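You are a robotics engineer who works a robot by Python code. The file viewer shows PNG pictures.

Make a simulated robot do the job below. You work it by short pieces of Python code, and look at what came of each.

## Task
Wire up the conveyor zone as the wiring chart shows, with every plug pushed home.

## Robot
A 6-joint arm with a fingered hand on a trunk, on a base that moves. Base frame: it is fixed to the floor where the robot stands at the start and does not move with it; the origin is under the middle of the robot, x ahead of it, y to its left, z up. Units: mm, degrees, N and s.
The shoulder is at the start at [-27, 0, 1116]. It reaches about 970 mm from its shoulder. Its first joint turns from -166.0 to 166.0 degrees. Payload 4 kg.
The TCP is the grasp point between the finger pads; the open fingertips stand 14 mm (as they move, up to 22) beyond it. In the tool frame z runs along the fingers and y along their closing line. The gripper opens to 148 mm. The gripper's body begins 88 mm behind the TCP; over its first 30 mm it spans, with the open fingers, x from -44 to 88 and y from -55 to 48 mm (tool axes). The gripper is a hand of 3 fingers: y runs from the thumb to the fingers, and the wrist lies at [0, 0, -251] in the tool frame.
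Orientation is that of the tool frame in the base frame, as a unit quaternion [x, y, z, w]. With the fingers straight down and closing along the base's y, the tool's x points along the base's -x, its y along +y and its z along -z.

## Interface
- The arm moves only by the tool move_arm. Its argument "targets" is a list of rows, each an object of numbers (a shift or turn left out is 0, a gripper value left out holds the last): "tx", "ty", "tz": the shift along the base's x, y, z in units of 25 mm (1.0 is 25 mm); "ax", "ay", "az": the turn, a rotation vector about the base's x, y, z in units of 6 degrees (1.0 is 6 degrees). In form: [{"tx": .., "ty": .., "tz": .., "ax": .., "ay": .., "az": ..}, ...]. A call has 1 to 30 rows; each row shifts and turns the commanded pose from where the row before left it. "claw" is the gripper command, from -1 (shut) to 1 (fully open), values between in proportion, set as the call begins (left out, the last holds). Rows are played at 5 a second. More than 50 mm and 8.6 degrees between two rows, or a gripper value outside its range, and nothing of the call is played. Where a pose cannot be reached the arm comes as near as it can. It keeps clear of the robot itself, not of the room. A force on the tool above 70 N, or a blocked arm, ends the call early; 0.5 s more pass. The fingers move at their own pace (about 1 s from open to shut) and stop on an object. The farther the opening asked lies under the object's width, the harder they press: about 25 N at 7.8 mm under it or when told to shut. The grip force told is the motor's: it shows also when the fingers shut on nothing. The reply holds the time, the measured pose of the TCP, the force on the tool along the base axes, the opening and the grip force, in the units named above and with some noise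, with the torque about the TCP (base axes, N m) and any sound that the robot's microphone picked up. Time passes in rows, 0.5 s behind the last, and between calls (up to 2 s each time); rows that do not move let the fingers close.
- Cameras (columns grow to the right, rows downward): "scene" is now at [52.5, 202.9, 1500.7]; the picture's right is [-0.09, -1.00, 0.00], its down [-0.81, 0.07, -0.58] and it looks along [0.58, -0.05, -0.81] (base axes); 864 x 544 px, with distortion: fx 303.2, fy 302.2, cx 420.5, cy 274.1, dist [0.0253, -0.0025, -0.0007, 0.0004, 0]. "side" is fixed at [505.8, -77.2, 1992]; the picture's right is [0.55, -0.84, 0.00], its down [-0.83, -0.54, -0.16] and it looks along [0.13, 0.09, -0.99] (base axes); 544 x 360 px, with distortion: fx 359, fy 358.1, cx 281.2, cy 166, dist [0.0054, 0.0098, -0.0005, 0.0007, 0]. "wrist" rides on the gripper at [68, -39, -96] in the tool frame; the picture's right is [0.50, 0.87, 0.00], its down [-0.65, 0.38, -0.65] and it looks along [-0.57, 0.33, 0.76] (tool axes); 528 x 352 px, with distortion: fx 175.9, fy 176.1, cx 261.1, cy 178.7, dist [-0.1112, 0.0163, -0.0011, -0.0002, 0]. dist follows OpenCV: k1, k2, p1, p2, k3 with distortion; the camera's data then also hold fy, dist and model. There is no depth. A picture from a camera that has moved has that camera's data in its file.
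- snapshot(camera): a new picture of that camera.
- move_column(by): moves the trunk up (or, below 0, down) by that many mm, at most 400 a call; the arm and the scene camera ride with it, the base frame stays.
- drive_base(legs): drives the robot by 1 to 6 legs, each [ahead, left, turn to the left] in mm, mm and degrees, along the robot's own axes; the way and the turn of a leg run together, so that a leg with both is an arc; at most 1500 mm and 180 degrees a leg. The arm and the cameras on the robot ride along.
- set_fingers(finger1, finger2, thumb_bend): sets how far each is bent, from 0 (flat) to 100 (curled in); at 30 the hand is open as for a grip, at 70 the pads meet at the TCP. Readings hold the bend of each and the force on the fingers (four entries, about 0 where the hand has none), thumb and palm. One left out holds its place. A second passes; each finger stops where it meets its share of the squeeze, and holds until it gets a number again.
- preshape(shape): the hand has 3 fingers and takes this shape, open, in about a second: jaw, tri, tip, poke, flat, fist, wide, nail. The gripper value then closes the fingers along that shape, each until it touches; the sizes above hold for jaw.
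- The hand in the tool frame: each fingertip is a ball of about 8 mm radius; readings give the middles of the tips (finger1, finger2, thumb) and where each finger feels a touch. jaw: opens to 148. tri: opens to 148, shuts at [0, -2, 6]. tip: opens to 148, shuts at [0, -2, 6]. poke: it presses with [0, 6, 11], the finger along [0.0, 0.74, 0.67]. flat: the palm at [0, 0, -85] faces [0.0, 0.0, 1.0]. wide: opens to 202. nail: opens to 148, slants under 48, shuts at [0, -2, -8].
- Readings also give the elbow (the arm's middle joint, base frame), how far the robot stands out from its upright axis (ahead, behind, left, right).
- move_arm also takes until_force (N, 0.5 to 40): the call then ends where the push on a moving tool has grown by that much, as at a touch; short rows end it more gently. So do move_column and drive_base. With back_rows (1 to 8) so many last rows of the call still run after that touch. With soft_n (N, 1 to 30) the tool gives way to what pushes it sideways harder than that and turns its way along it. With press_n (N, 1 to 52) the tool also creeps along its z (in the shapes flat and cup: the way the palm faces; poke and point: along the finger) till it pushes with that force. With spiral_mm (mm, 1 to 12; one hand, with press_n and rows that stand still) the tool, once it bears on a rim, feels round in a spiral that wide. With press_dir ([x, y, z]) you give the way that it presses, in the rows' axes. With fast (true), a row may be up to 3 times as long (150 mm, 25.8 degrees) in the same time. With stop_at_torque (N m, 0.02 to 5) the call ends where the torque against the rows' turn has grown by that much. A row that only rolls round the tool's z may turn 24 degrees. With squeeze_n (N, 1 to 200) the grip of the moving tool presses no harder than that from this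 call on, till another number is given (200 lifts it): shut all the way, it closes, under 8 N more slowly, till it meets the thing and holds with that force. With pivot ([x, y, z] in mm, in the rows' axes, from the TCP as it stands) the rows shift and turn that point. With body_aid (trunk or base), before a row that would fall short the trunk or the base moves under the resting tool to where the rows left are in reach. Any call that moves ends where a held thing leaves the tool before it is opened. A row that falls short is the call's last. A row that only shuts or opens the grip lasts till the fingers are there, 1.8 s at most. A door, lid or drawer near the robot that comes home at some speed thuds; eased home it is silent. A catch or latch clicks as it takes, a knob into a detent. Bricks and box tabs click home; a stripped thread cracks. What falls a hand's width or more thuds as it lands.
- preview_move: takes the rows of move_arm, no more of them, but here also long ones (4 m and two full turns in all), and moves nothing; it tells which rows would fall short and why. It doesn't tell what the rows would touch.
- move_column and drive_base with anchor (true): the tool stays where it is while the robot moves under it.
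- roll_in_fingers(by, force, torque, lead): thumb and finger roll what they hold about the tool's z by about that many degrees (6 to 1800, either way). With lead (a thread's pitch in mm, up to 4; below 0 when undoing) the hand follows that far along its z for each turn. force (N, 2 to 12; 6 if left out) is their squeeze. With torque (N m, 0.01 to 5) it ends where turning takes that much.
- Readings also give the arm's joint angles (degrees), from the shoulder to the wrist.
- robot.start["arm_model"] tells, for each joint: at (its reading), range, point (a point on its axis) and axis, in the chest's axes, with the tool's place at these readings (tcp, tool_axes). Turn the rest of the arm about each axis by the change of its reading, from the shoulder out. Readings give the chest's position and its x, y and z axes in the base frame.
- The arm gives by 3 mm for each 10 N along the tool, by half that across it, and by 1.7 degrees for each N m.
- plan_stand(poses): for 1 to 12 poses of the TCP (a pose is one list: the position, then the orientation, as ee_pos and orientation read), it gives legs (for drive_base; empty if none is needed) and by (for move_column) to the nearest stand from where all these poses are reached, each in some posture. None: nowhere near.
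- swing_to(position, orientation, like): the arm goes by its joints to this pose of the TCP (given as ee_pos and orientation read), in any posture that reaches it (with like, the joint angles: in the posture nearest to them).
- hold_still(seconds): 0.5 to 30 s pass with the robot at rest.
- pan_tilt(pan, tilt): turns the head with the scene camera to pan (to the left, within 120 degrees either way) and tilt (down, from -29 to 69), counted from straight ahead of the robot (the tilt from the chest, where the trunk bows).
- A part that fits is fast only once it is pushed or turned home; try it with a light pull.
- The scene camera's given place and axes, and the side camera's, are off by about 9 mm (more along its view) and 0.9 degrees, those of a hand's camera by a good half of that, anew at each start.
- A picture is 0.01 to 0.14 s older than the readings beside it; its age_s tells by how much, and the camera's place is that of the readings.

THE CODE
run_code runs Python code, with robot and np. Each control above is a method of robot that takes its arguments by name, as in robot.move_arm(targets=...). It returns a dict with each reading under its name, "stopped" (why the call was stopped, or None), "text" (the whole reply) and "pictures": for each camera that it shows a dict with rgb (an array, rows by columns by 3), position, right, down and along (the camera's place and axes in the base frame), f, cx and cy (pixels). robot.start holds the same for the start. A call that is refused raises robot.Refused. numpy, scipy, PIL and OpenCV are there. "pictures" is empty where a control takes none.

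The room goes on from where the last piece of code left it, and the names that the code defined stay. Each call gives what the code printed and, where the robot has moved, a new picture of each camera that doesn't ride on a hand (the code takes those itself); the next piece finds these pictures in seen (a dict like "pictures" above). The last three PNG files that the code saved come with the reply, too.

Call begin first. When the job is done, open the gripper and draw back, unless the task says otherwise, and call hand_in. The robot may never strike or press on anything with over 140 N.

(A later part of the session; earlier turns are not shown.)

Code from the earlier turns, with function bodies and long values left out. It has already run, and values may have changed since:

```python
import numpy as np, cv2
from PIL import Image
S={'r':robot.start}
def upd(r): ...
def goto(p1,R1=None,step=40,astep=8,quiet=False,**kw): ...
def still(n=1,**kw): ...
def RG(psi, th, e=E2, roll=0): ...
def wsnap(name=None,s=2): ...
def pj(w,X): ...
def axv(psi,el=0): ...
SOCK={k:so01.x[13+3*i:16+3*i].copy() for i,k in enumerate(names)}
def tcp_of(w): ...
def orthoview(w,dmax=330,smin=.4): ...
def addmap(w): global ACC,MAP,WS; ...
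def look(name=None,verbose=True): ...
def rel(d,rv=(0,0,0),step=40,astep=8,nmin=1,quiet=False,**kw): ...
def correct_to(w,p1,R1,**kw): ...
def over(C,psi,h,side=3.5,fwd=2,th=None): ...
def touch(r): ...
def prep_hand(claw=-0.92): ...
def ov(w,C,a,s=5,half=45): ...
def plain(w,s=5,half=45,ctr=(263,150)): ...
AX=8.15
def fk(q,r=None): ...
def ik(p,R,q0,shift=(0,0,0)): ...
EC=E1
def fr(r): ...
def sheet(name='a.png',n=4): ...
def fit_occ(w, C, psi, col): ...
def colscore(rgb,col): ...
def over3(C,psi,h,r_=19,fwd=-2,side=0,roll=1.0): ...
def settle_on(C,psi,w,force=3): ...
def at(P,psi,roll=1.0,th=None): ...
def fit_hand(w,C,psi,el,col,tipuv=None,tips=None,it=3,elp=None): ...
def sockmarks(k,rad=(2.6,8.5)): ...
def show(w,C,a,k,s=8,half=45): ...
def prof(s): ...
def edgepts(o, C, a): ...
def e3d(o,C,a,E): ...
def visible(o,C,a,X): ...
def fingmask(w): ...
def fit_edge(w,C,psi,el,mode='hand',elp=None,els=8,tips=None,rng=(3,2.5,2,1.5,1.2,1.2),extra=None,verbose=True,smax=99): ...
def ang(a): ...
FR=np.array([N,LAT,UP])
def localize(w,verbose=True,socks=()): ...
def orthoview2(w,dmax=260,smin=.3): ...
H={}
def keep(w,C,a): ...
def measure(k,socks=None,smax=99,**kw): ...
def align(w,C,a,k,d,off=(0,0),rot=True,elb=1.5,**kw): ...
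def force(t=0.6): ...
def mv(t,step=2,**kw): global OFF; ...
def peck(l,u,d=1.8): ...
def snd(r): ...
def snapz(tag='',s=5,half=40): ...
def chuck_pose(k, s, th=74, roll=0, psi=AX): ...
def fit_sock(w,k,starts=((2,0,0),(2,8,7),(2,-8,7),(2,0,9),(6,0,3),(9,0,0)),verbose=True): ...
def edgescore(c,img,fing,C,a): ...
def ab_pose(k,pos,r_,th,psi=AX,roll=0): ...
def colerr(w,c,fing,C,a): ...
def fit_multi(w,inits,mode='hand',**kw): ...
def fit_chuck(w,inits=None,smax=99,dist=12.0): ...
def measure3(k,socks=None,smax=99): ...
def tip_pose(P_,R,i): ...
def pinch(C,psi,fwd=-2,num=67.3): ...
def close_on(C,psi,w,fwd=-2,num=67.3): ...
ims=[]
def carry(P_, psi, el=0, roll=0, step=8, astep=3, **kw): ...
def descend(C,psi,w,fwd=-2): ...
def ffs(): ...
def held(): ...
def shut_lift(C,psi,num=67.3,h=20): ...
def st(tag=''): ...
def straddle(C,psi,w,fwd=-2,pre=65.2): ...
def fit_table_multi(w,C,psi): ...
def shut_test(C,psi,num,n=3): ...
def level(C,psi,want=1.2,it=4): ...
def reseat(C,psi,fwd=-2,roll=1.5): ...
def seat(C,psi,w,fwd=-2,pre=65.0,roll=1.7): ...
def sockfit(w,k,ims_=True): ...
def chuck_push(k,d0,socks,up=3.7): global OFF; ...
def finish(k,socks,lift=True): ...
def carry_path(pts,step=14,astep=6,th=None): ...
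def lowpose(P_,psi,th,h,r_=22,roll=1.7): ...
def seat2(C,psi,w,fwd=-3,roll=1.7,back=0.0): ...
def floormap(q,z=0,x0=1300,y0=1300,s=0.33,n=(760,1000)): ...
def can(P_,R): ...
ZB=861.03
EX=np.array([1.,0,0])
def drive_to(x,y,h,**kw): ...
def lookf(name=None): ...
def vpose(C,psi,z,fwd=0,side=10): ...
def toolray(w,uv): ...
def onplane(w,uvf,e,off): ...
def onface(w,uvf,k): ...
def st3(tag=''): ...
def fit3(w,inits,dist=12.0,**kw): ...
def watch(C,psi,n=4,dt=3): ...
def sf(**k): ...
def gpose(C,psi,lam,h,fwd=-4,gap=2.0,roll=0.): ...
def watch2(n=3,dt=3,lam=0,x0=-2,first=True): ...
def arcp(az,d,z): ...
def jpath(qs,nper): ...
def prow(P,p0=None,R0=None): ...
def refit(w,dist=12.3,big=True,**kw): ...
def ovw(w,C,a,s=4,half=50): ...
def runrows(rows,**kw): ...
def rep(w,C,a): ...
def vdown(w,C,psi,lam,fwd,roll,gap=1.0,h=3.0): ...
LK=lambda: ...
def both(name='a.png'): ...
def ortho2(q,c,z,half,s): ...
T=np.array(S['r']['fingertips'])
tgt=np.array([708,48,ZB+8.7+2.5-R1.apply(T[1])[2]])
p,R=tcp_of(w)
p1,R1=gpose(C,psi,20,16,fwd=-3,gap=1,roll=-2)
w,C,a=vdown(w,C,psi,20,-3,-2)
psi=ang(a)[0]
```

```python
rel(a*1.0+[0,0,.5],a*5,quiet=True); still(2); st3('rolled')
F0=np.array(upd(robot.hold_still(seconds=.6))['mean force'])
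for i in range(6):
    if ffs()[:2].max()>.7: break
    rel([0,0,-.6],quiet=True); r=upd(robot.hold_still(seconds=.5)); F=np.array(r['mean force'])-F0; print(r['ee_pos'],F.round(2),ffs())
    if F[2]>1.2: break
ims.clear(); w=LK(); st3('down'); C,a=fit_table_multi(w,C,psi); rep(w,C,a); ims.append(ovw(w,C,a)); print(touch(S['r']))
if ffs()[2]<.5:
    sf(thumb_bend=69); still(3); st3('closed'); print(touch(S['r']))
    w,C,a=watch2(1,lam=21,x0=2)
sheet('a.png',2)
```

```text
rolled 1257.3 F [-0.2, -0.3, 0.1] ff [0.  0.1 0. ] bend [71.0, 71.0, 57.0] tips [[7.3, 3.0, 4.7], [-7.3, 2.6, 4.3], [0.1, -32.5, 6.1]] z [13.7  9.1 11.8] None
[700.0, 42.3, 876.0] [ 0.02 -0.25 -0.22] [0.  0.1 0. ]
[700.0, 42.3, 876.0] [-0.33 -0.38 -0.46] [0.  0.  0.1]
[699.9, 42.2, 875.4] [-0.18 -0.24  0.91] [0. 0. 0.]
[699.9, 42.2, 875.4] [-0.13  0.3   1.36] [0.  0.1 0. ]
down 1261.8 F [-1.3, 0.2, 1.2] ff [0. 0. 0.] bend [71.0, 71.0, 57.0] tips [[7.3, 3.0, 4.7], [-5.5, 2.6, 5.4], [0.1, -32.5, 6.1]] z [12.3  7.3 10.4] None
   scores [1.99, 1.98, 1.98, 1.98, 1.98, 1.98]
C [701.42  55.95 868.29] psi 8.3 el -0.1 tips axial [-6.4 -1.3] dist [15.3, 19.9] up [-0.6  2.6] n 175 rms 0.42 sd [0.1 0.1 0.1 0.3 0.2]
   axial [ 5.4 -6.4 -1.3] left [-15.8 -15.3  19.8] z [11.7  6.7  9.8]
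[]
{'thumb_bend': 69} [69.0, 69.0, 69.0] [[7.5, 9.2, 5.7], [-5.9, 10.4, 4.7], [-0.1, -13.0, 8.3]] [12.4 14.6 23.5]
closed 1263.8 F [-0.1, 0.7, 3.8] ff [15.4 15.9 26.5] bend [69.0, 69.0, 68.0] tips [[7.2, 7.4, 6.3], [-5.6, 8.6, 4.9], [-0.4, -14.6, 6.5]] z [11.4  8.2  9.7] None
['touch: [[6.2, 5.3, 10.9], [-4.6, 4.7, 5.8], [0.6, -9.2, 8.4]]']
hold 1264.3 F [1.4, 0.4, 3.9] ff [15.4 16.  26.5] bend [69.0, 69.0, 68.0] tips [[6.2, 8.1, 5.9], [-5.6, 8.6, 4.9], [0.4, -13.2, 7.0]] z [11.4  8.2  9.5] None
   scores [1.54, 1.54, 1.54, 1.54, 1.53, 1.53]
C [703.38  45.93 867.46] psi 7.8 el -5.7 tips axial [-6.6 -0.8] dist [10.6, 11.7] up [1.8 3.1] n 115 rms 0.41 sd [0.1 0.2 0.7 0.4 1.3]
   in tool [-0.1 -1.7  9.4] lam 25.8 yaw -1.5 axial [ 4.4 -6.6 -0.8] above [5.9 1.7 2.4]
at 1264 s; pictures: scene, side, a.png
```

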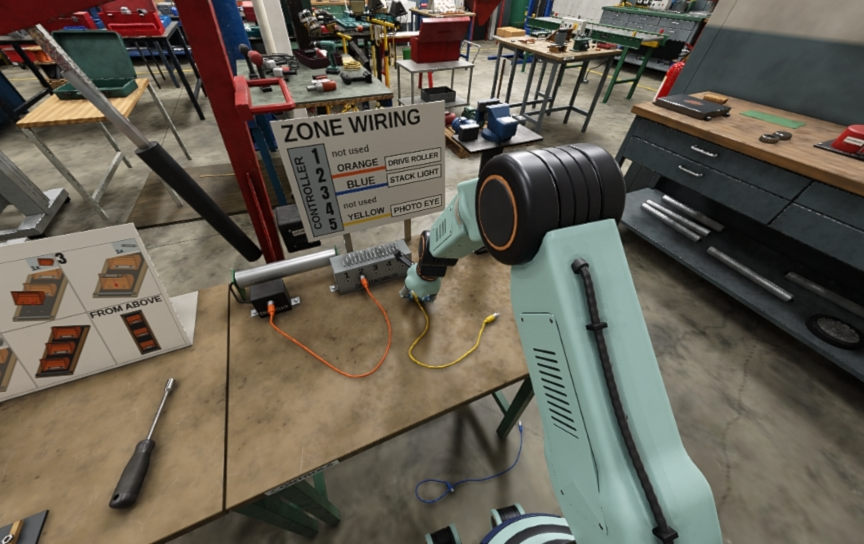

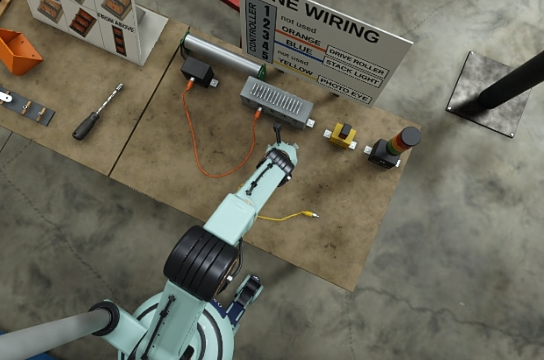

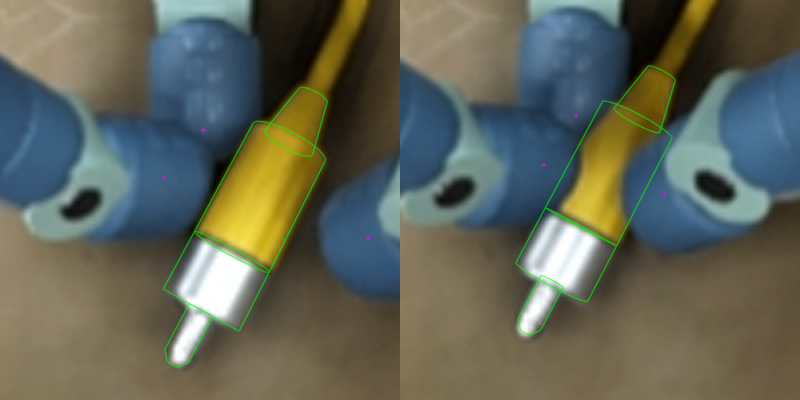

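```python
wb=w; ims.clear()
Ct,at=fit_table_multi(wb,C,8); ims.append(ovw(wb,Ct,at,8,35)); ims.append(ovw(wb,C,a,8,35))
p,R=tcp_of(wb); print('table: in tool',R.inv().apply(Ct-p).round(1),R.inv().apply(at).round(3),'tip',R.inv().apply(Ct+32*at-p).round(1)); print('free tip',R.inv().apply(C+32*a-p).round(1))
print(p,wb['ee'],wb['e'])
rel([0,0,20],step=6); w=look(); st3(); print(touch(S['r'])); C,a=refit(w,big=False); ims.append(ovw(w,C,a,8,35)); p,R=tcp_of(w); print('free tip',R.inv().apply(C+32*a-p).round(1))
sheet('a.png',3)
```

```text
scores [1.49, 1.49, 1.48, 1.48, 1.47, 1.47]
C [703.7   46.15 868.28] psi 9.1 el -0.1 tips axial [-7.1 -0.6] dist [10.6, 11.4] up [1.  2.3] n 115 rms 0.44 sd [0.1 0.1 0.1 0.3 0.2]
table: in tool [ 0.5 -1.9  8.8] [ 0.94 -0.    0.35] tip [30.5 -2.1 19.9]
free tip [28.7 -1.  23.3]
[700.64  43.26 876.24] [700.3  42.9 876.2] [-0.78  0.47 -0.87  0.04  0.    0.02]
t 1265.5 pos [700.1, 42.5, 895.0] q [0.982, 0.072, 0.171, -0.04] F [-0.5, -0.2, 0.9] T [-0.02, -0.03, -0.01] w 8.0 gf 27.6 stop None
loc n 170 [] e [-0.91 -0.45 -0.49  0.03 -0.02 -0.03] sock res []
 1266.0 F [1.5, 0.0, 0.4] ff [15.5 15.7 24.5] bend [69.0, 69.0, 68.0] tips [[6.2, 8.1, 5.9], [-5.6, 8.6, 4.9], [0.4, -13.2, 7.0]] z [29.9 26.8 28. ] None
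['touch: [[5.3, 4.8, 11.1], [-4.9, 4.5, 5.5], [-0.4, -8.9, 7.6]]']
   scores [1.4, 1.4, 1.4]
C [703.11  45.85 884.97] psi 7.9 el -4.2 tips axial [-6.7 -0.8] dist [10.9, 11.6] up [2.1 3.4] n 115 rms 0.43 sd [0.1 0.2 0.7 0.4 1.3]
   in tool [-0.2 -1.9  9.7] lam 24.2 yaw -1.3 axial [ 4.5 -6.7 -0.8] above [6.1 2.2 2.7]
free tip [29.  -1.2 22.9]
at 1266 s; pictures: scene, side, a.png
```

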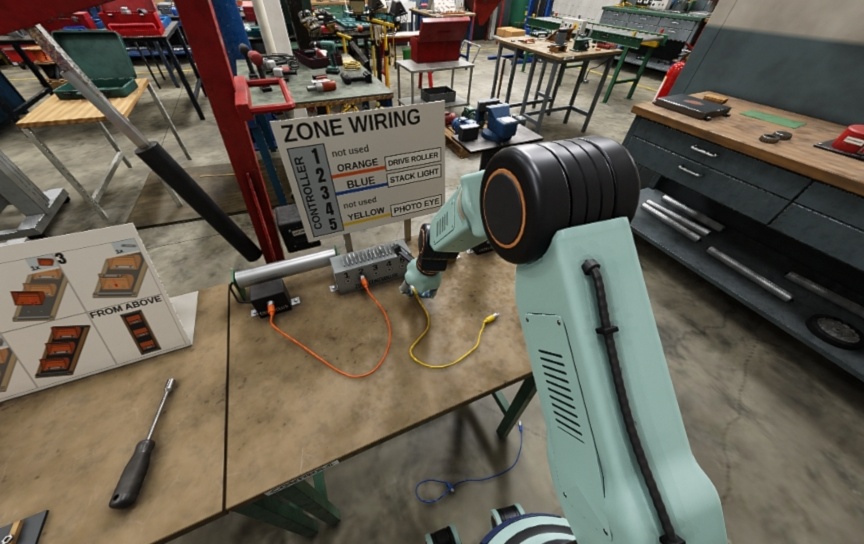

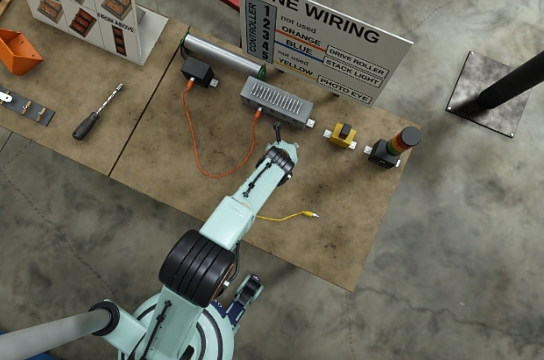

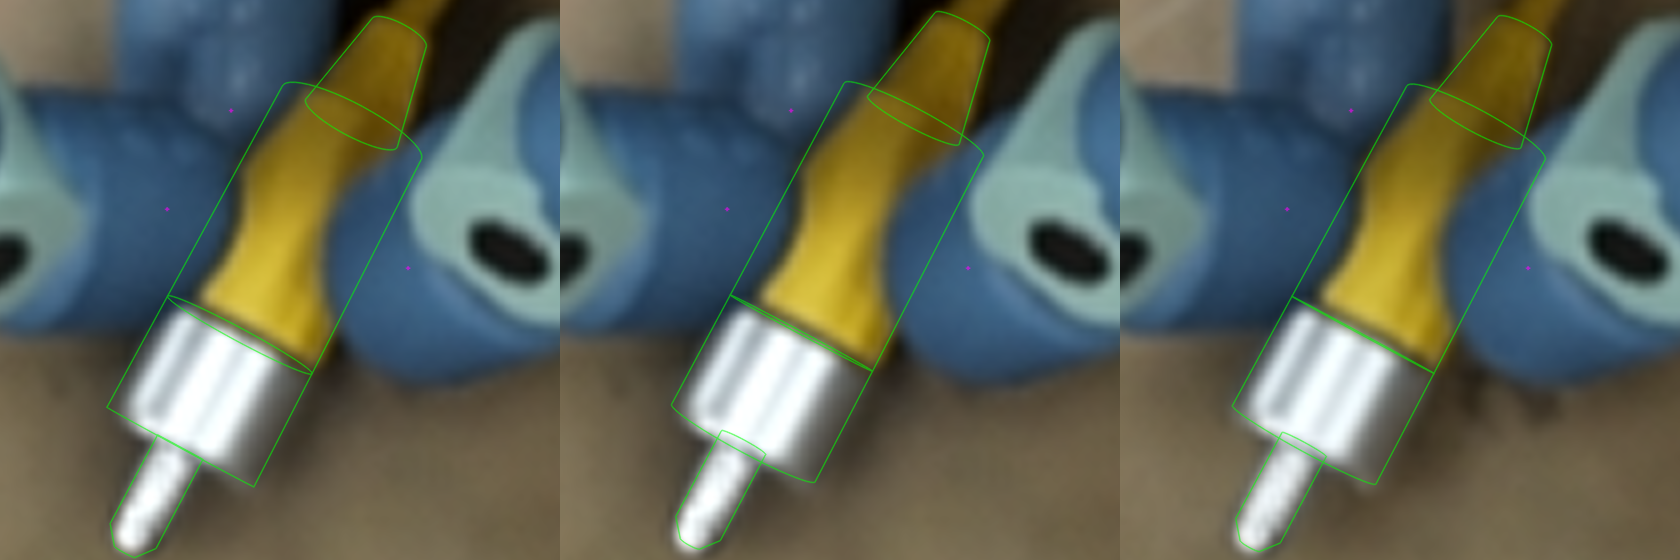

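```python
keep(wb,Ct,at)
def inh(w):
    p,R=tcp_of(w); return p+R.apply(H['C']),R.apply(H['a'])
def lk(k,socks=None):
    w=localize(wsnap(),True,(k,) if socks is None else socks); C,a=inh(w); e=FR@(C+a*32-SOCK[k]); print('   pin tip (in,left,up)',e.round(1),'psi %.1f el %.1f'%ang(a),ffs()); return w,C,a,e
C,a=inh(w); align(w,C,a,'s5',18,elb=2,step=8); still(1)
w,C,a,e=lk('s5',('s5','s4','s3')); align(w,C,a,'s5',4,elb=2,step=5); still(1)
w,C,a,e=lk('s5',('s5','s4','s3'))
Image.fromarray(show(w,C,a,'s5',7,50)).save('a.png')
```

```text
loc n 89 ['s5', 's4', 's3'] e [-0.68 -0.7   0.19  0.03 -0.03  0.04] sock res [ 0.04  0.2  -0.23  0.07  0.01  0.03]
   pin tip (in,left,up) [-18.3  -0.9   0. ] psi 8.1 el 1.8 [15.6 15.8 24.4]
loc n 62 ['s5', 's4', 's3'] e [-0.39  0.1  -0.35  0.   -0.13 -0.02] sock res [ 2.16  0.95 -0.17  0.01 -0.03 -0.17]
   pin tip (in,left,up) [-3.5  0.9  0.4] psi 8.2 el 2.3 [15.6 15.7 24.5]
at 1270 s; pictures: scene, side, a.png
```

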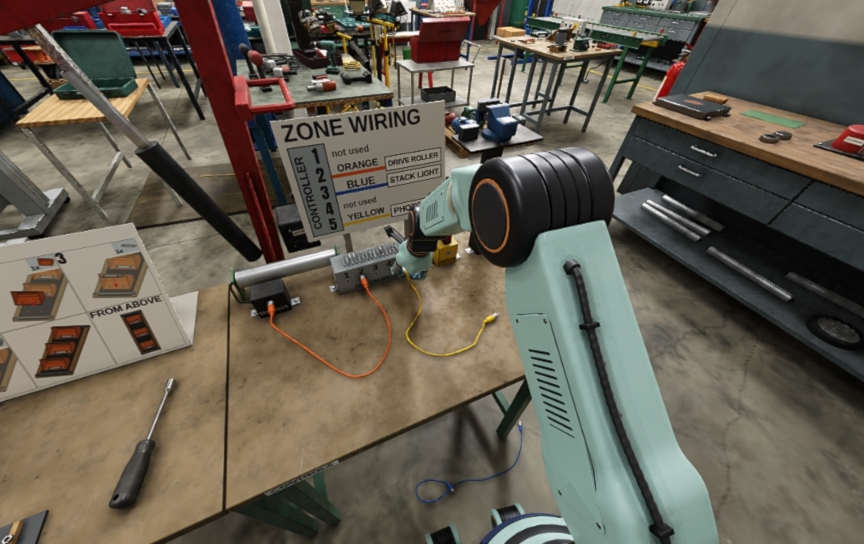

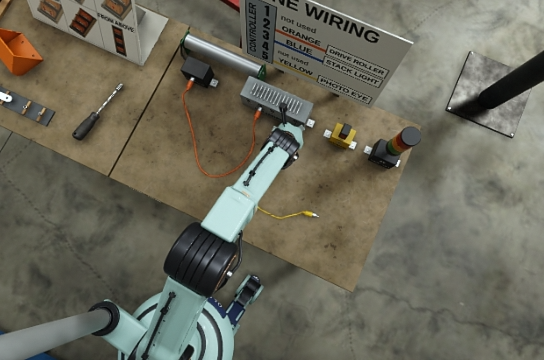

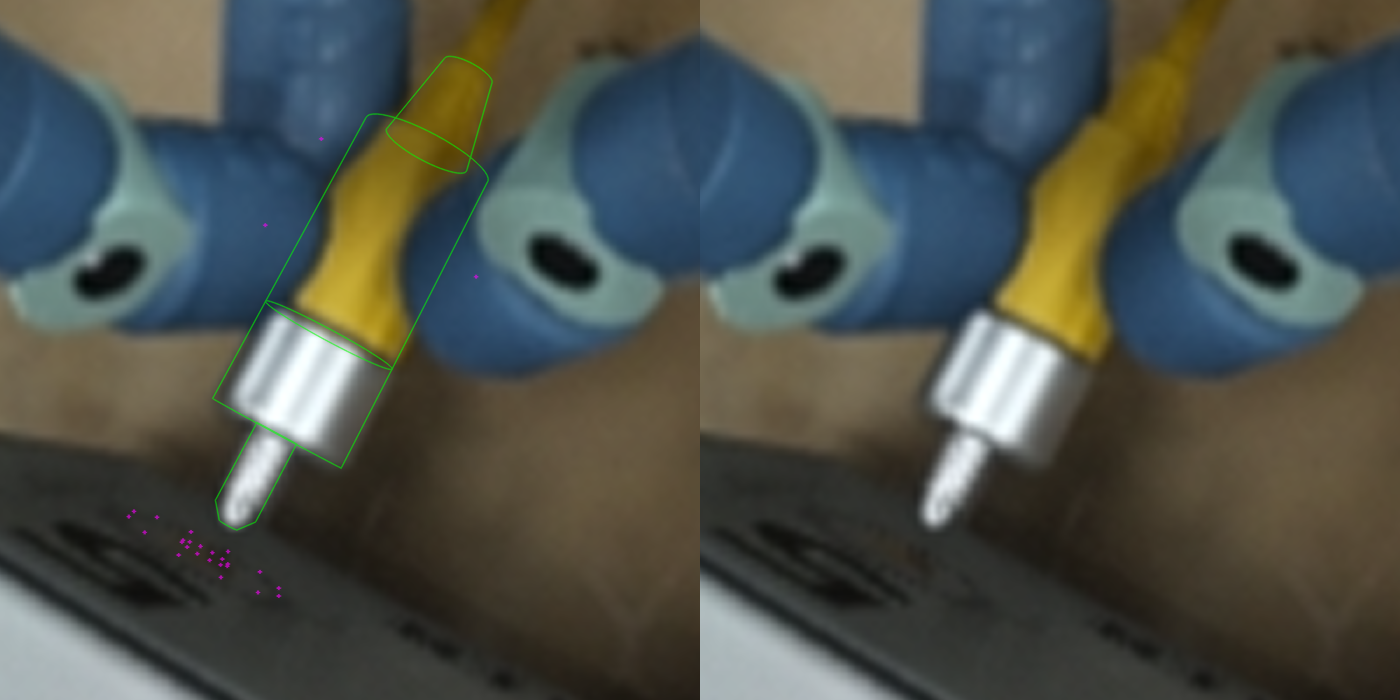

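```python
OFF=np.zeros(3); F0=force(.8); print(F0.round(2))
mv([1.5,-.7,-.3])
for i in range(7):
    mv(OFF+[1.2,0,0]); F=force(.5)-F0; print(OFF.round(1),F.round(1),S['r']['torque'],ffs(),S['r'].get('heard'))
    if F[0]<-6.5: break
w,C,a,e=lk('s5',('s4','s3')); Image.fromarray(show(w,C,a,'s5',7,50)).save('a.png')
```

```text
[-0.08  0.14 -0.28]
[ 2.7 -0.7 -0.3] [ 0.  -0.2  0.1] [0.03, 0.01, -0.05] [15.6 15.8 24.5] None
[ 3.9 -0.7 -0.3] [-0.  -0.3 -0.3] [0.01, -0.02, 0.02] [15.7 15.7 24.5] None
[ 5.1 -0.7 -0.3] [-1.  -1.3 -0.7] [0.0, 0.05, 0.03] [16.8 16.3 24.3] None
[ 6.3 -0.7 -0.3] [-2.8  0.4 -1.2] [0.02, 0.03, 0.02] [16.2 16.6 24.5] None
[ 7.5 -0.7 -0.3] [-2.9 -0.7 -0.7] [-0.03, 0.05, -0.01] [16.5 16.3 24.5] None
[ 8.7 -0.7 -0.3] [-4.5 -0.3 -1.8] [-0.05, 0.07, 0.04] [17.  16.9 24.5] None
[ 9.9 -0.7 -0.3] [-5.7 -0.5 -1. ] [-0.05, 0.09, 0.01] [16.9 16.4 24.7] None
loc n 58 ['s4'] e [ 0.62 -1.12  0.35  0.11 -0.05 -0.07] sock res [0.02 0.08]
   pin tip (in,left,up) [ 3.9 -0.2 -0.4] psi 8.2 el 2.1 [16.9 16.5 24.7]
at 1279 s; pictures: scene, side, a.png
```

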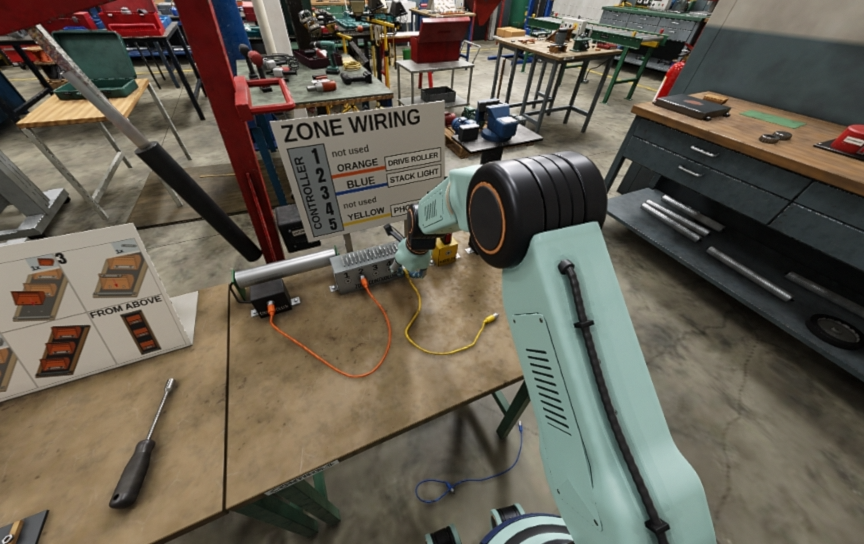

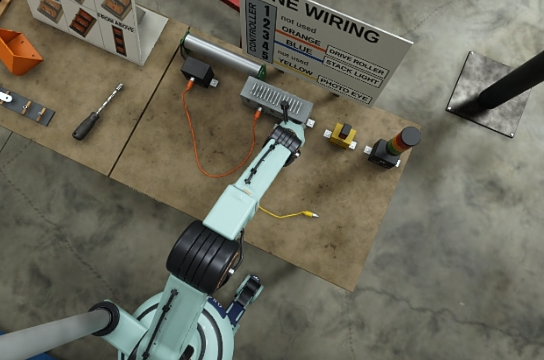

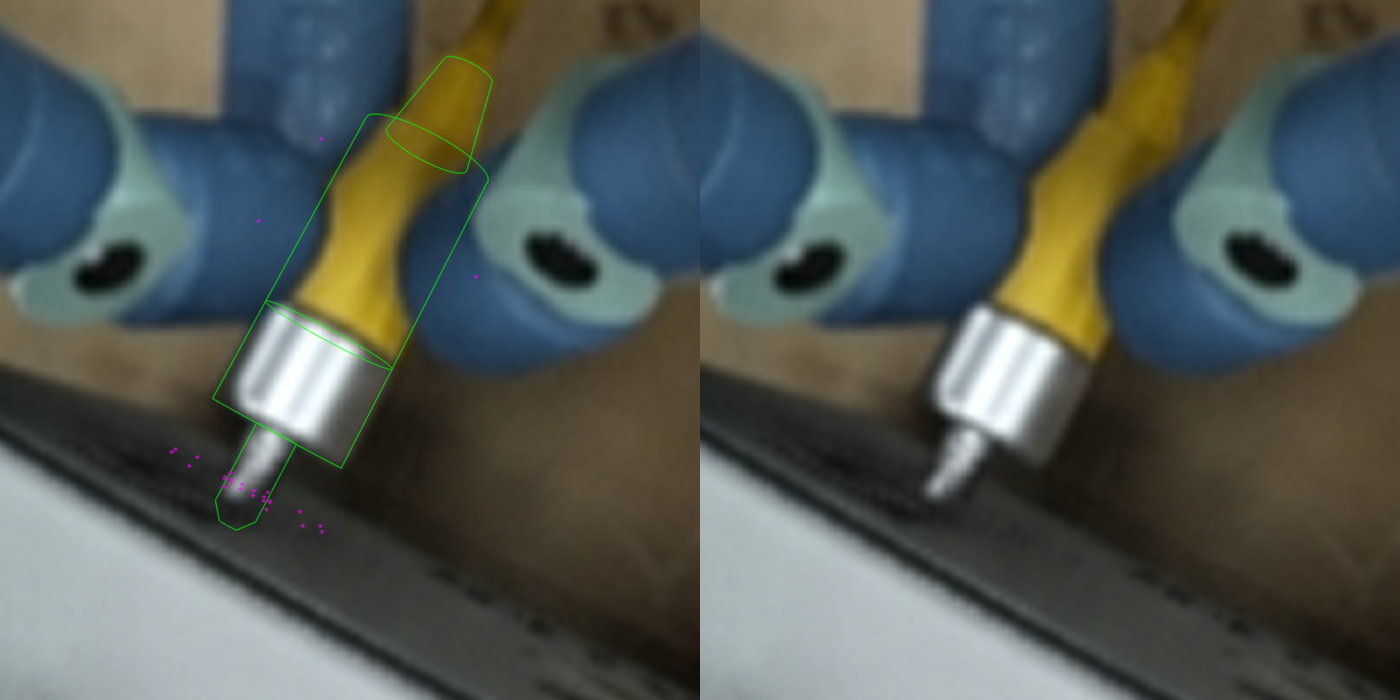

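```python
def vpush(F0,fmax=21,n=16):
    snap=False; F=force(.5)-F0
    for i in range(n):
        lat=np.clip(F[1:]*0.2,-.5,.5)
        r=mv(OFF+[1.5,*lat]); h=r.get('heard'); F=force(.5)-F0; h=h or S['r'].get('heard'); print(OFF.round(1),F.round(1),ffs(),h,touch(S['r']))
        snap=snap or bool(h)
        if F[0]<-fmax or (snap and F[0]<-16) or ffs().min()<4: break
    return snap
print(vpush(F0))
w,C,a,e=lk('s5',('s4','s3')); Image.fromarray(show(w,C,a,'s5',7,50)).save('a.png')
```

```text
[11.4 -0.8 -0.5] [-7.8  0.  -0.5] [16.6 16.4 25.1] None ['touch: [[5.1, 4.1, 11.7], [-6.1, 5.6, 5.5], [0.4, -8.7, 8.4]]']
[12.9 -0.8 -0.6] [-9.6 -0.6 -0.9] [16.8 16.6 24.9] None ['touch: [[5.4, 4.7, 10.4], [-6.0, 5.6, 5.4], [-0.3, -8.8, 8.2]]']
[14.4 -0.9 -0.8] [-10.9   0.1  -0.5] [17.  16.6 25.1] None ['touch: [[4.5, 5.6, 10.3], [-4.7, 6.6, 5.9], [0.0, -9.0, 7.7]]']
[15.9 -0.9 -0.9] [-14.1   0.7  -0.5] [17.1 16.8 25.8] None ['touch: [[4.3, 4.8, 10.6], [-6.1, 6.0, 5.6], [0.3, -8.8, 8.2]]']
[17.4 -0.7 -1. ] [-15.4   0.8   0.3] [16.8 16.7 26.4] None ['touch: [[4.2, 4.9, 10.9], [-6.2, 6.4, 6.3], [-0.4, -9.0, 7.5]]']
[18.9 -0.6 -1. ] [-11.7  -0.1   0.5] [17.2 16.6 26.1] snap ['touch: [[3.8, 4.9, 11.5], [-6.1, 5.9, 5.5], [-0.5, -9.4, 7.6]]']
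[20.4 -0.6 -0.9] [-15.3   0.4   0.5] [17.4 17.3 26.5] None ['touch: [[4.2, 4.8, 11.2], [-6.3, 6.2, 6.3], [-0.9, -9.0, 7.2]]']
[21.9 -0.5 -0.8] [-16.2   0.6   0.3] [17.7 17.4 26.6] None ['touch: [[4.5, 4.6, 10.8], [-5.6, 6.8, 6.6], [-1.5, -8.4, 8.0]]']
True
loc n 46 [] e [ 0.36 -0.56 -0.09  0.05  0.01  0.02] sock res []
   pin tip (in,left,up) [11.2  0.6 -0.4] psi 8.2 el 1.7 [17.6 17.5 26.6]
at 1288 s; pictures: scene, side, a.png
```

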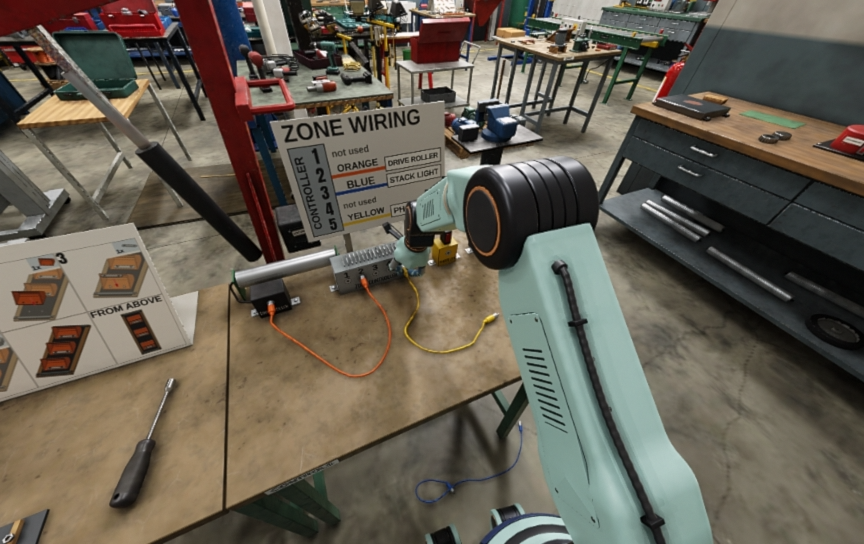

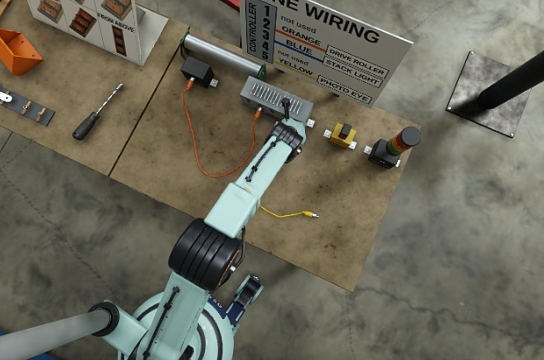

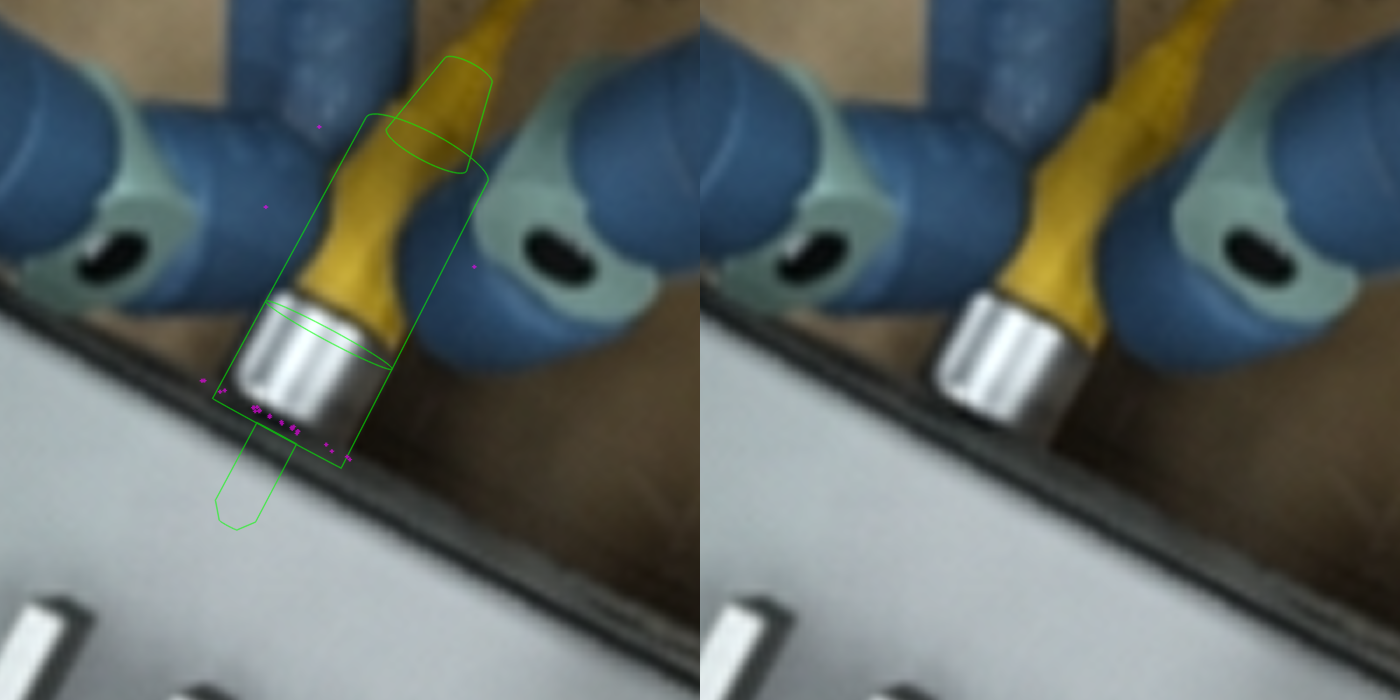

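```python
for i in range(2):
    mv(OFF+[1.5,0,0]); F=force(.5)-F0; print(OFF.round(1),F.round(1),ffs(),S['r'].get('heard'))
    if F[0]<-21: break
def unload(F0):
    F=force(.5)-F0
    for i in range(12):
        lat=np.clip(F[1:]*0.25,-.6,.6)
        mv(OFF+[-(3.0 if F[0]<-9 else 1.2),*lat],step=3); F=force(.5)-F0; print(OFF.round(1),F.round(1),S['r'].get('heard'))
        if F[0]>-2.5: break
unload(F0)
sf(thumb_bend=58); st3('open')
```

```text
[23.4 -0.5 -0.8] [-20.5   0.2   0.7] [19.9 18.2 27.1] None
[24.9 -0.5 -0.8] [-15.8  -3.5   6.6] [16.1 14.2 20.5] None
[21.9 -1.1 -0.2] [-10.1  -0.3   5.5] None
[18.9 -1.2  0.4] [-2.2 -0.7  3.3] None
{'thumb_bend': 58} [72.0, 70.0, 54.0] [[3.5, 0.2, 4.3], [-9.6, -4.2, 5.9], [-0.1, -38.5, 6.4]] [7.  8.4 0. ]
open 1294.2 F [-6.3, -12.9, 2.7] ff [7.  8.4 0. ] bend [72.0, 70.0, 54.0] tips [[3.5, 0.2, 4.3], [-9.6, -4.2, 5.9], [-0.1, -38.5, 6.4]] z [56.1 49.9 54.8] None
at 1294 s; pictures: scene, side
```

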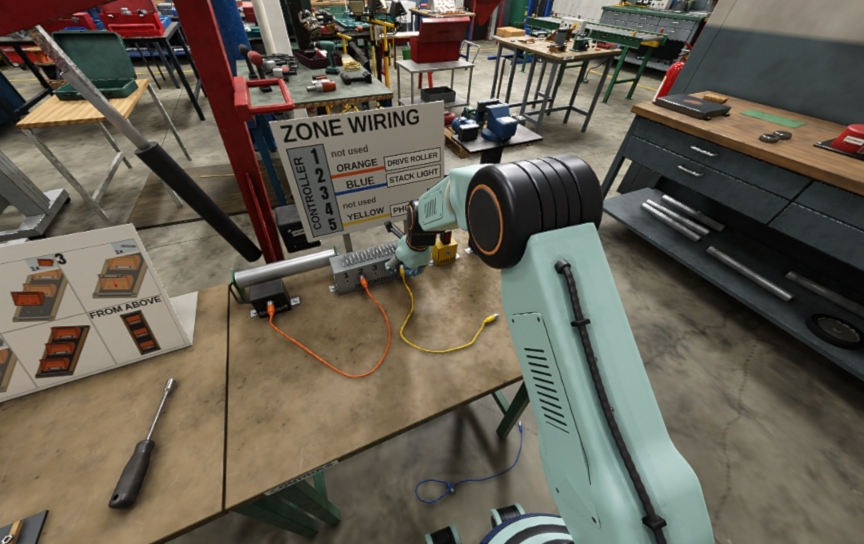

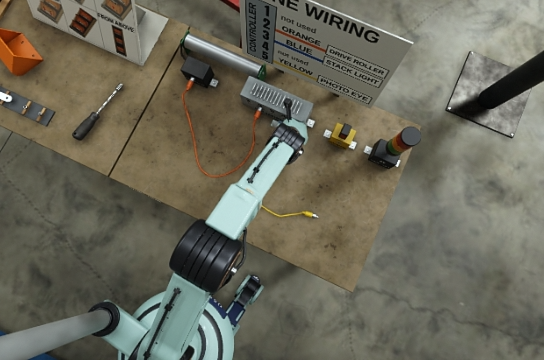

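```python
sf(finger1=60,finger2=60,thumb_bend=58); st3('open'); print(S['r'].get('heard'),touch(S['r']))
w=localize(wsnap(),True,('s4','s3')); ims.clear(); print(sockfit(w,'s5')[2:]); sheet('a.png',1)
```

```text
{'finger1': 60, 'finger2': 60, 'thumb_bend': 58} [72.0, 59.0, 57.0] [[7.2, 0.1, 0.2], [-28.9, 5.0, 7.1], [0.0, -32.0, 5.3]] [17.9  0.1  0.1]
open 1297.2 F [-14.8, -6.2, 0.7] ff [17.9  0.1  0.1] bend [72.0, 59.0, 57.0] tips [[7.2, 0.1, 0.2], [-28.9, 5.0, 7.1], [0.0, -32.0, 5.3]] z [60.8 40.1 55.1] None
None ['touch: [[36.8, 15.6, -17.9], -, -]']
loc n 43 [] e [-0.75  0.07 -0.1   0.01  0.02 -0.06] sock res []
s5 pin depth 3.0 psi 5.0 el 17.7 score 1.44
(np.float64(3.0290389054458), np.float32(1.4365741))
at 1298 s; pictures: scene, side, a.png
```

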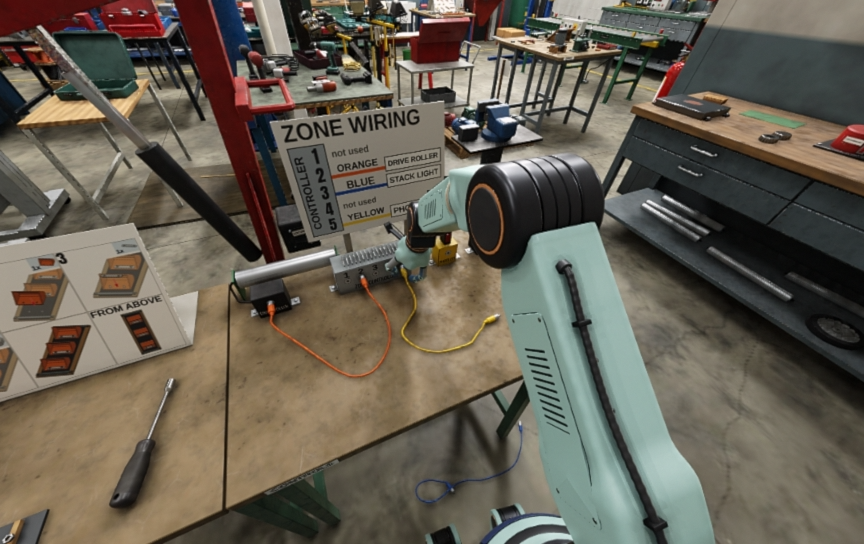

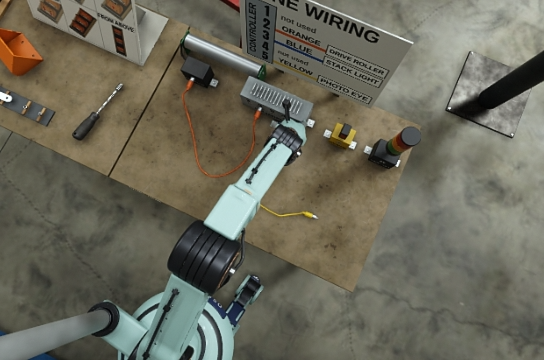

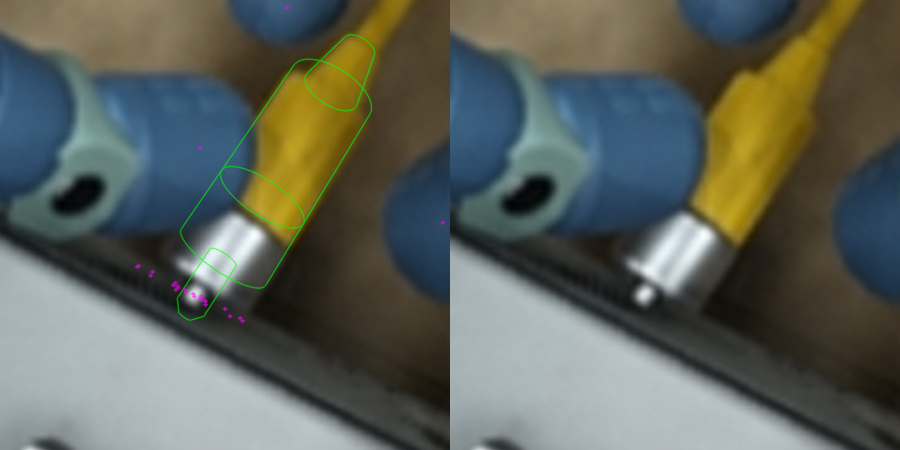

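```python
OFF=np.zeros(3)
for t in ([-6,-1,2],[-12,-1,5],[-18,-1,10],[-28,0,16]):
    mv(t,step=3); print(OFF,force(.5).round(1),ffs(),S['r']['bend'])
w=localize(wsnap(),True,('s4','s3')); ims.clear(); C,a,d,sc_=sockfit(w,'s5'); sheet('a.png',1)
```

```text
[-6. -1.  2.] [-11.4   2.2   1. ] [12.1  0.   0.1] [66.0, 60.0, 57.0]
[-12.  -1.   5.] [-8.6  2.8 -1. ] [9.3 0.  0. ] [62.0, 60.0, 57.0]
[-18.  -1.  10.] [-0.8  0.3  0.2] [0.  0.1 0.1] [61.0, 60.0, 57.0]
[-28.   0.  16.] [-0.2 -0.5 -0.2] [0. 0. 0.] [60.0, 60.0, 57.0]
loc n 47 ['s4', 's3'] e [-0.14  0.01 -0.88  0.05 -0.06  0.11] sock res [-0.19  0.08  0.13  0.06]
s5 pin depth 8.2 psi 7.7 el 0.5 score 2.06
at 1305 s; pictures: scene, side, a.png
```

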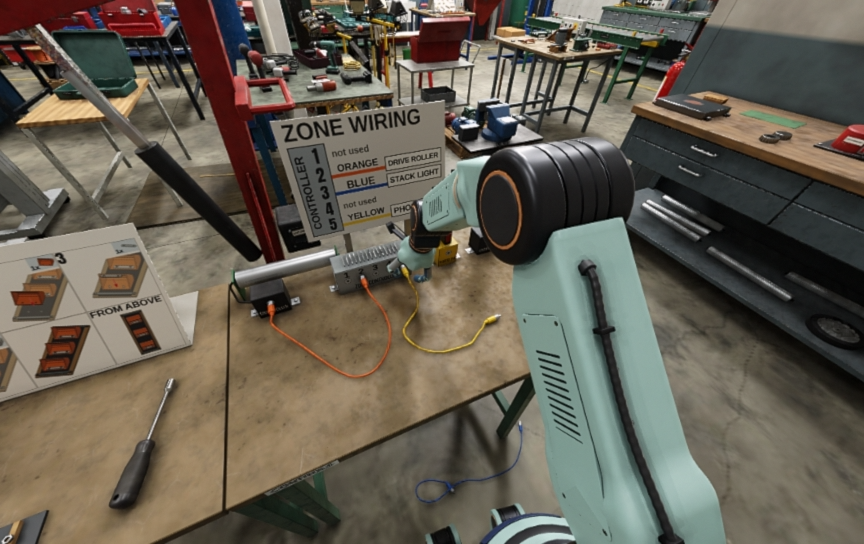

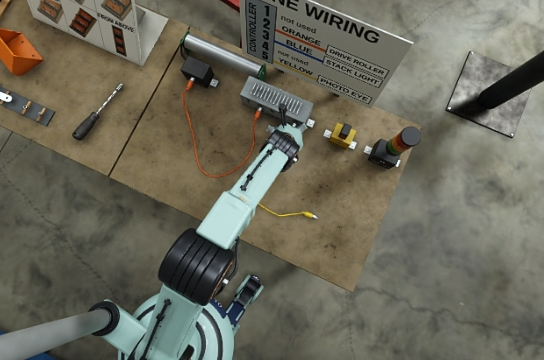

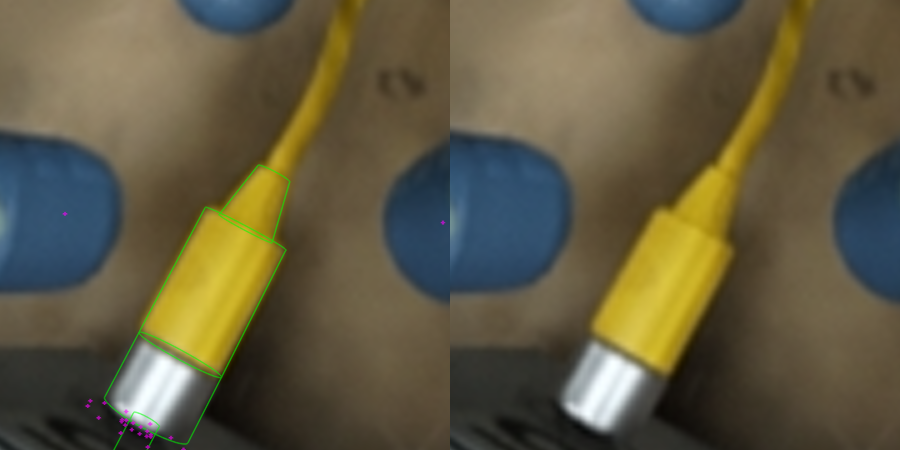

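```python
print(EC)
def to_chuck(k,d,roll=0,psi=AX):
    s=34-d
    p1,R1=chuck_pose(k,s+8,55,roll,psi); goto(p1+[0,0,32],R1,step=12,astep=6,quiet=True,claw=-0.45); print(ffs(),S['r']['stopped'])
    p1,R1=chuck_pose(k,s+2,61,roll,psi); goto(p1+[0,0,2],R1,step=6,astep=4,quiet=True,until_force=3); print(ffs(),S['r']['stopped'])
rel([0,0,20],step=10,quiet=True)
to_chuck('s5',8.2); st3()
w=localize(wsnap(),True,('s4','s3')); ims.clear(); C,a,d,sc_=sockfit(w,'s5'); rep(w,C,a); sheet('a.png',1); Image.fromarray(w['rgb'][::-1,::-1]).resize((1056,704),Image.BICUBIC).save('w.png')
```

```text
[0.87 0.5  0.  ]
[0. 0. 0.] None
[0.  0.1 0. ] None
 1309.5 F [0.3, 0.6, -0.3] ff [0.  0.1 0. ] bend [59.0, 59.0, 59.0] tips [[25.2, 13.9, 5.6], [-24.2, 14.1, 6.3], [-0.1, -27.4, 5.8]] z [78.9 41.1 41.5] None
loc n 24 ['s4'] e [ 0.8  -1.52  0.42  0.02 -0.1  -0.03] sock res [0.01 0.11]
s5 pin depth 8.5 psi 8.5 el 5.6 score 2.08
   axial [15.8 -7.9 -7.9] left [ -0.6 -25.4  22.6] z [78.4 40.6 41. ]
at 1310 s; pictures: scene, side, a.png, w.png
```

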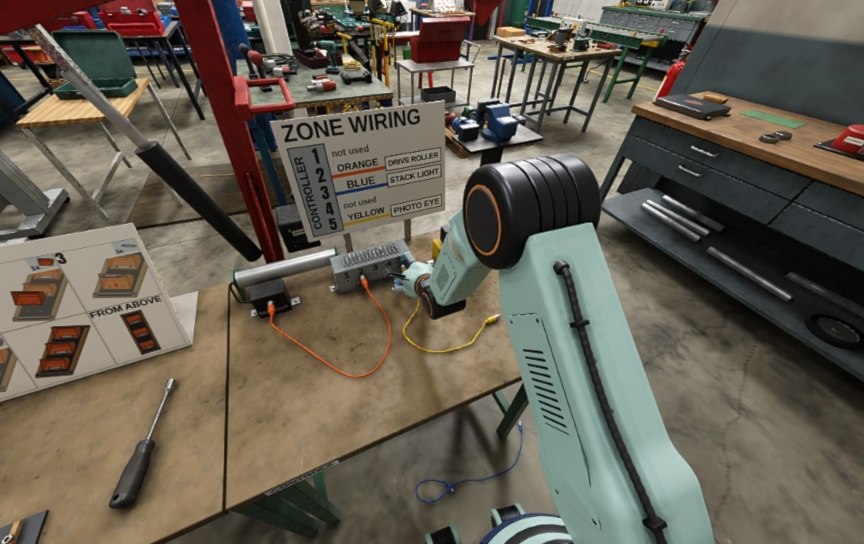

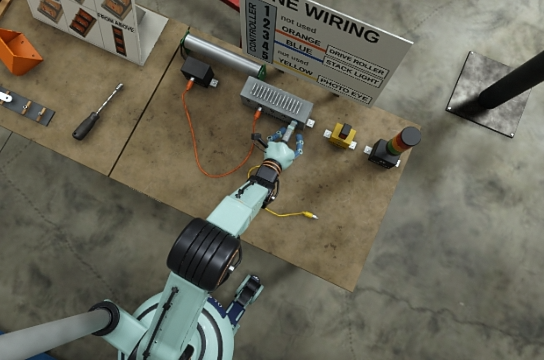

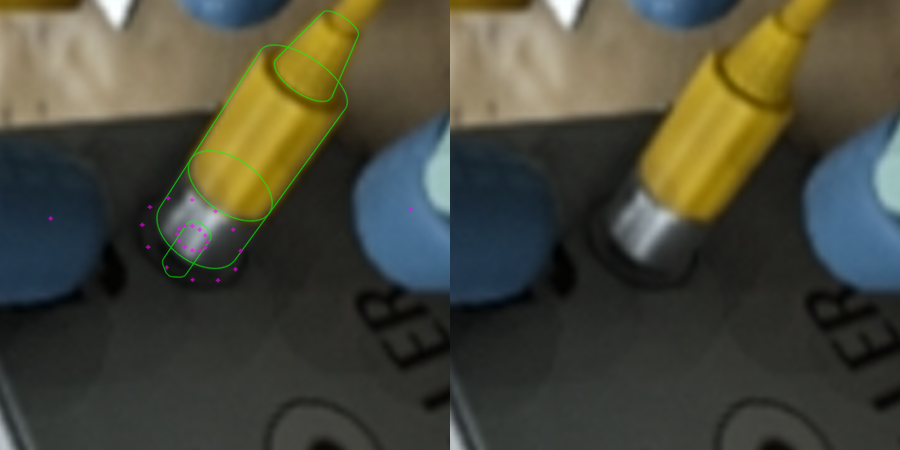

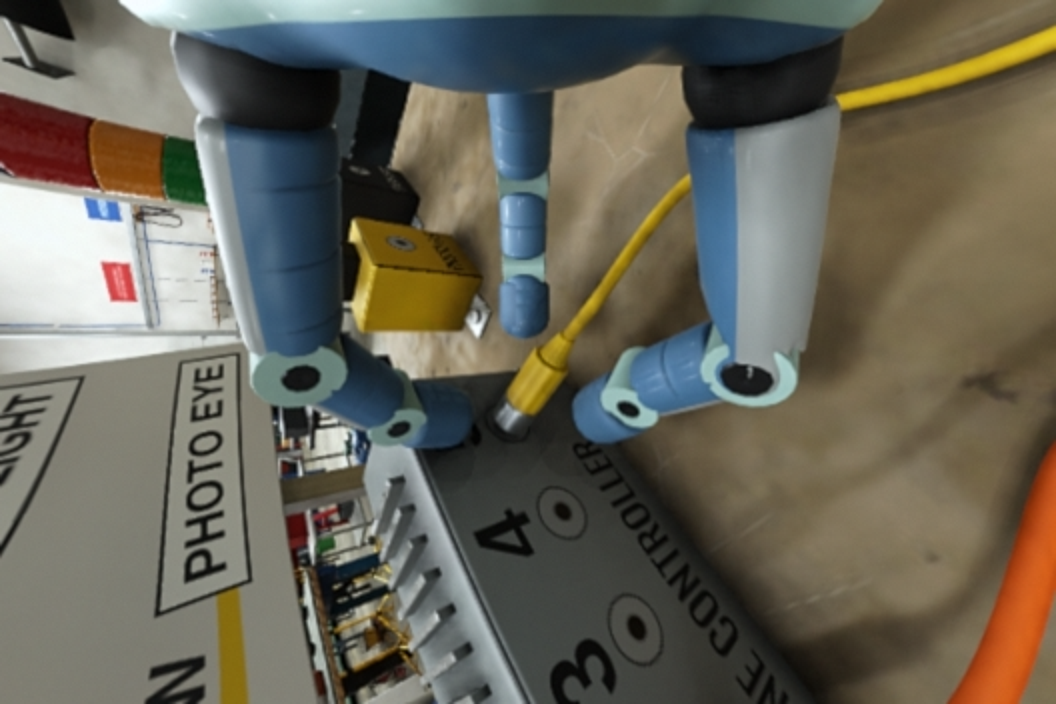

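```python
def chuck2(w,k,d,dz=-1.0,roll=0,psi=AX):
    global OFF,F0
    p1,R1=chuck_pose(k,34-d,72,roll,psi); correct_to(w,p1+[0,0,dz],R1,step=3,astep=4,quiet=True,claw=-0.55); still(1); F0=force(.6); print('F0',F0.round(1),ffs())
    OFF=np.zeros(3); still(2,claw=-0.68)
    still(4,claw=-1,squeeze_n=12); F=force(.5)-F0; print('closed',F.round(1),ffs(),S['r']['fingertips'],touch(S['r']))
    if ffs().min()<4: return False
    snap=False
    for i in range(14):
        lat=np.clip(F[1:]*0.3,-.8,.8)
        r=mv(OFF+[2.0 if F[0]>-9 else 1.3,*lat]); h=r.get('heard'); F=force(.5)-F0; h=h or S['r'].get('heard'); print(OFF.round(1),F.round(1),ffs(),h)
        snap=snap or bool(h)
        if F[0]<-19 or (snap and F[0]<-17) or ffs().min()<4: break
    return snap
print(chuck2(w,'s5',8.3))
```

```text
F0 [-0.   0.   0.5] [0.1 0.  0. ]
closed [ 1.2  0.2 -0.4] [10.5 11.5 12.2] [[11.6, 6.7, 6.0], [-11.2, 6.6, 5.7], [-0.6, -11.9, 6.0]] ['touch: [[5.8, 4.0, 7.4], [-6.9, 3.8, 4.3], [0.3, -6.5, 5.7]]']
[ 2.   0.1 -0.1] [-1.3  1.3 -0.3] [10.9 11.8 12.6] None
[ 4.   0.4 -0.2] [-4.8 -0.3  0.1] [10.9 12.5 13. ] None
[ 6.   0.4 -0.2] [-9.3 -0.1  0.2] [11.9 12.8 13.7] None
[ 7.3  0.3 -0.1] [-9.9  0.5  0.3] [11.8 13.  13.8] None
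[8.6 0.5 0. ] [-11.    0.5   1.5] [13.1 12.8 14.2] None
[9.9 0.6 0.5] [-12.3  -0.9   0.3] [12.1 13.5 13.7] None
[11.2  0.4  0.5] [-14.7  -0.7   1.2] [13.4 13.4 14.2] None
[12.5  0.2  0.9] [-16.7   0.    0.3] [12.4 13.4 15.3] None
[13.8  0.2  1. ] [-18.8  -0.2   0.2] [15.1 14.2 14.6] None
[15.1  0.1  1.1] [-21.1  -0.3   1.9] [17.3 14.2 14.9] None
False
at 1325 s; pictures: scene, side
```

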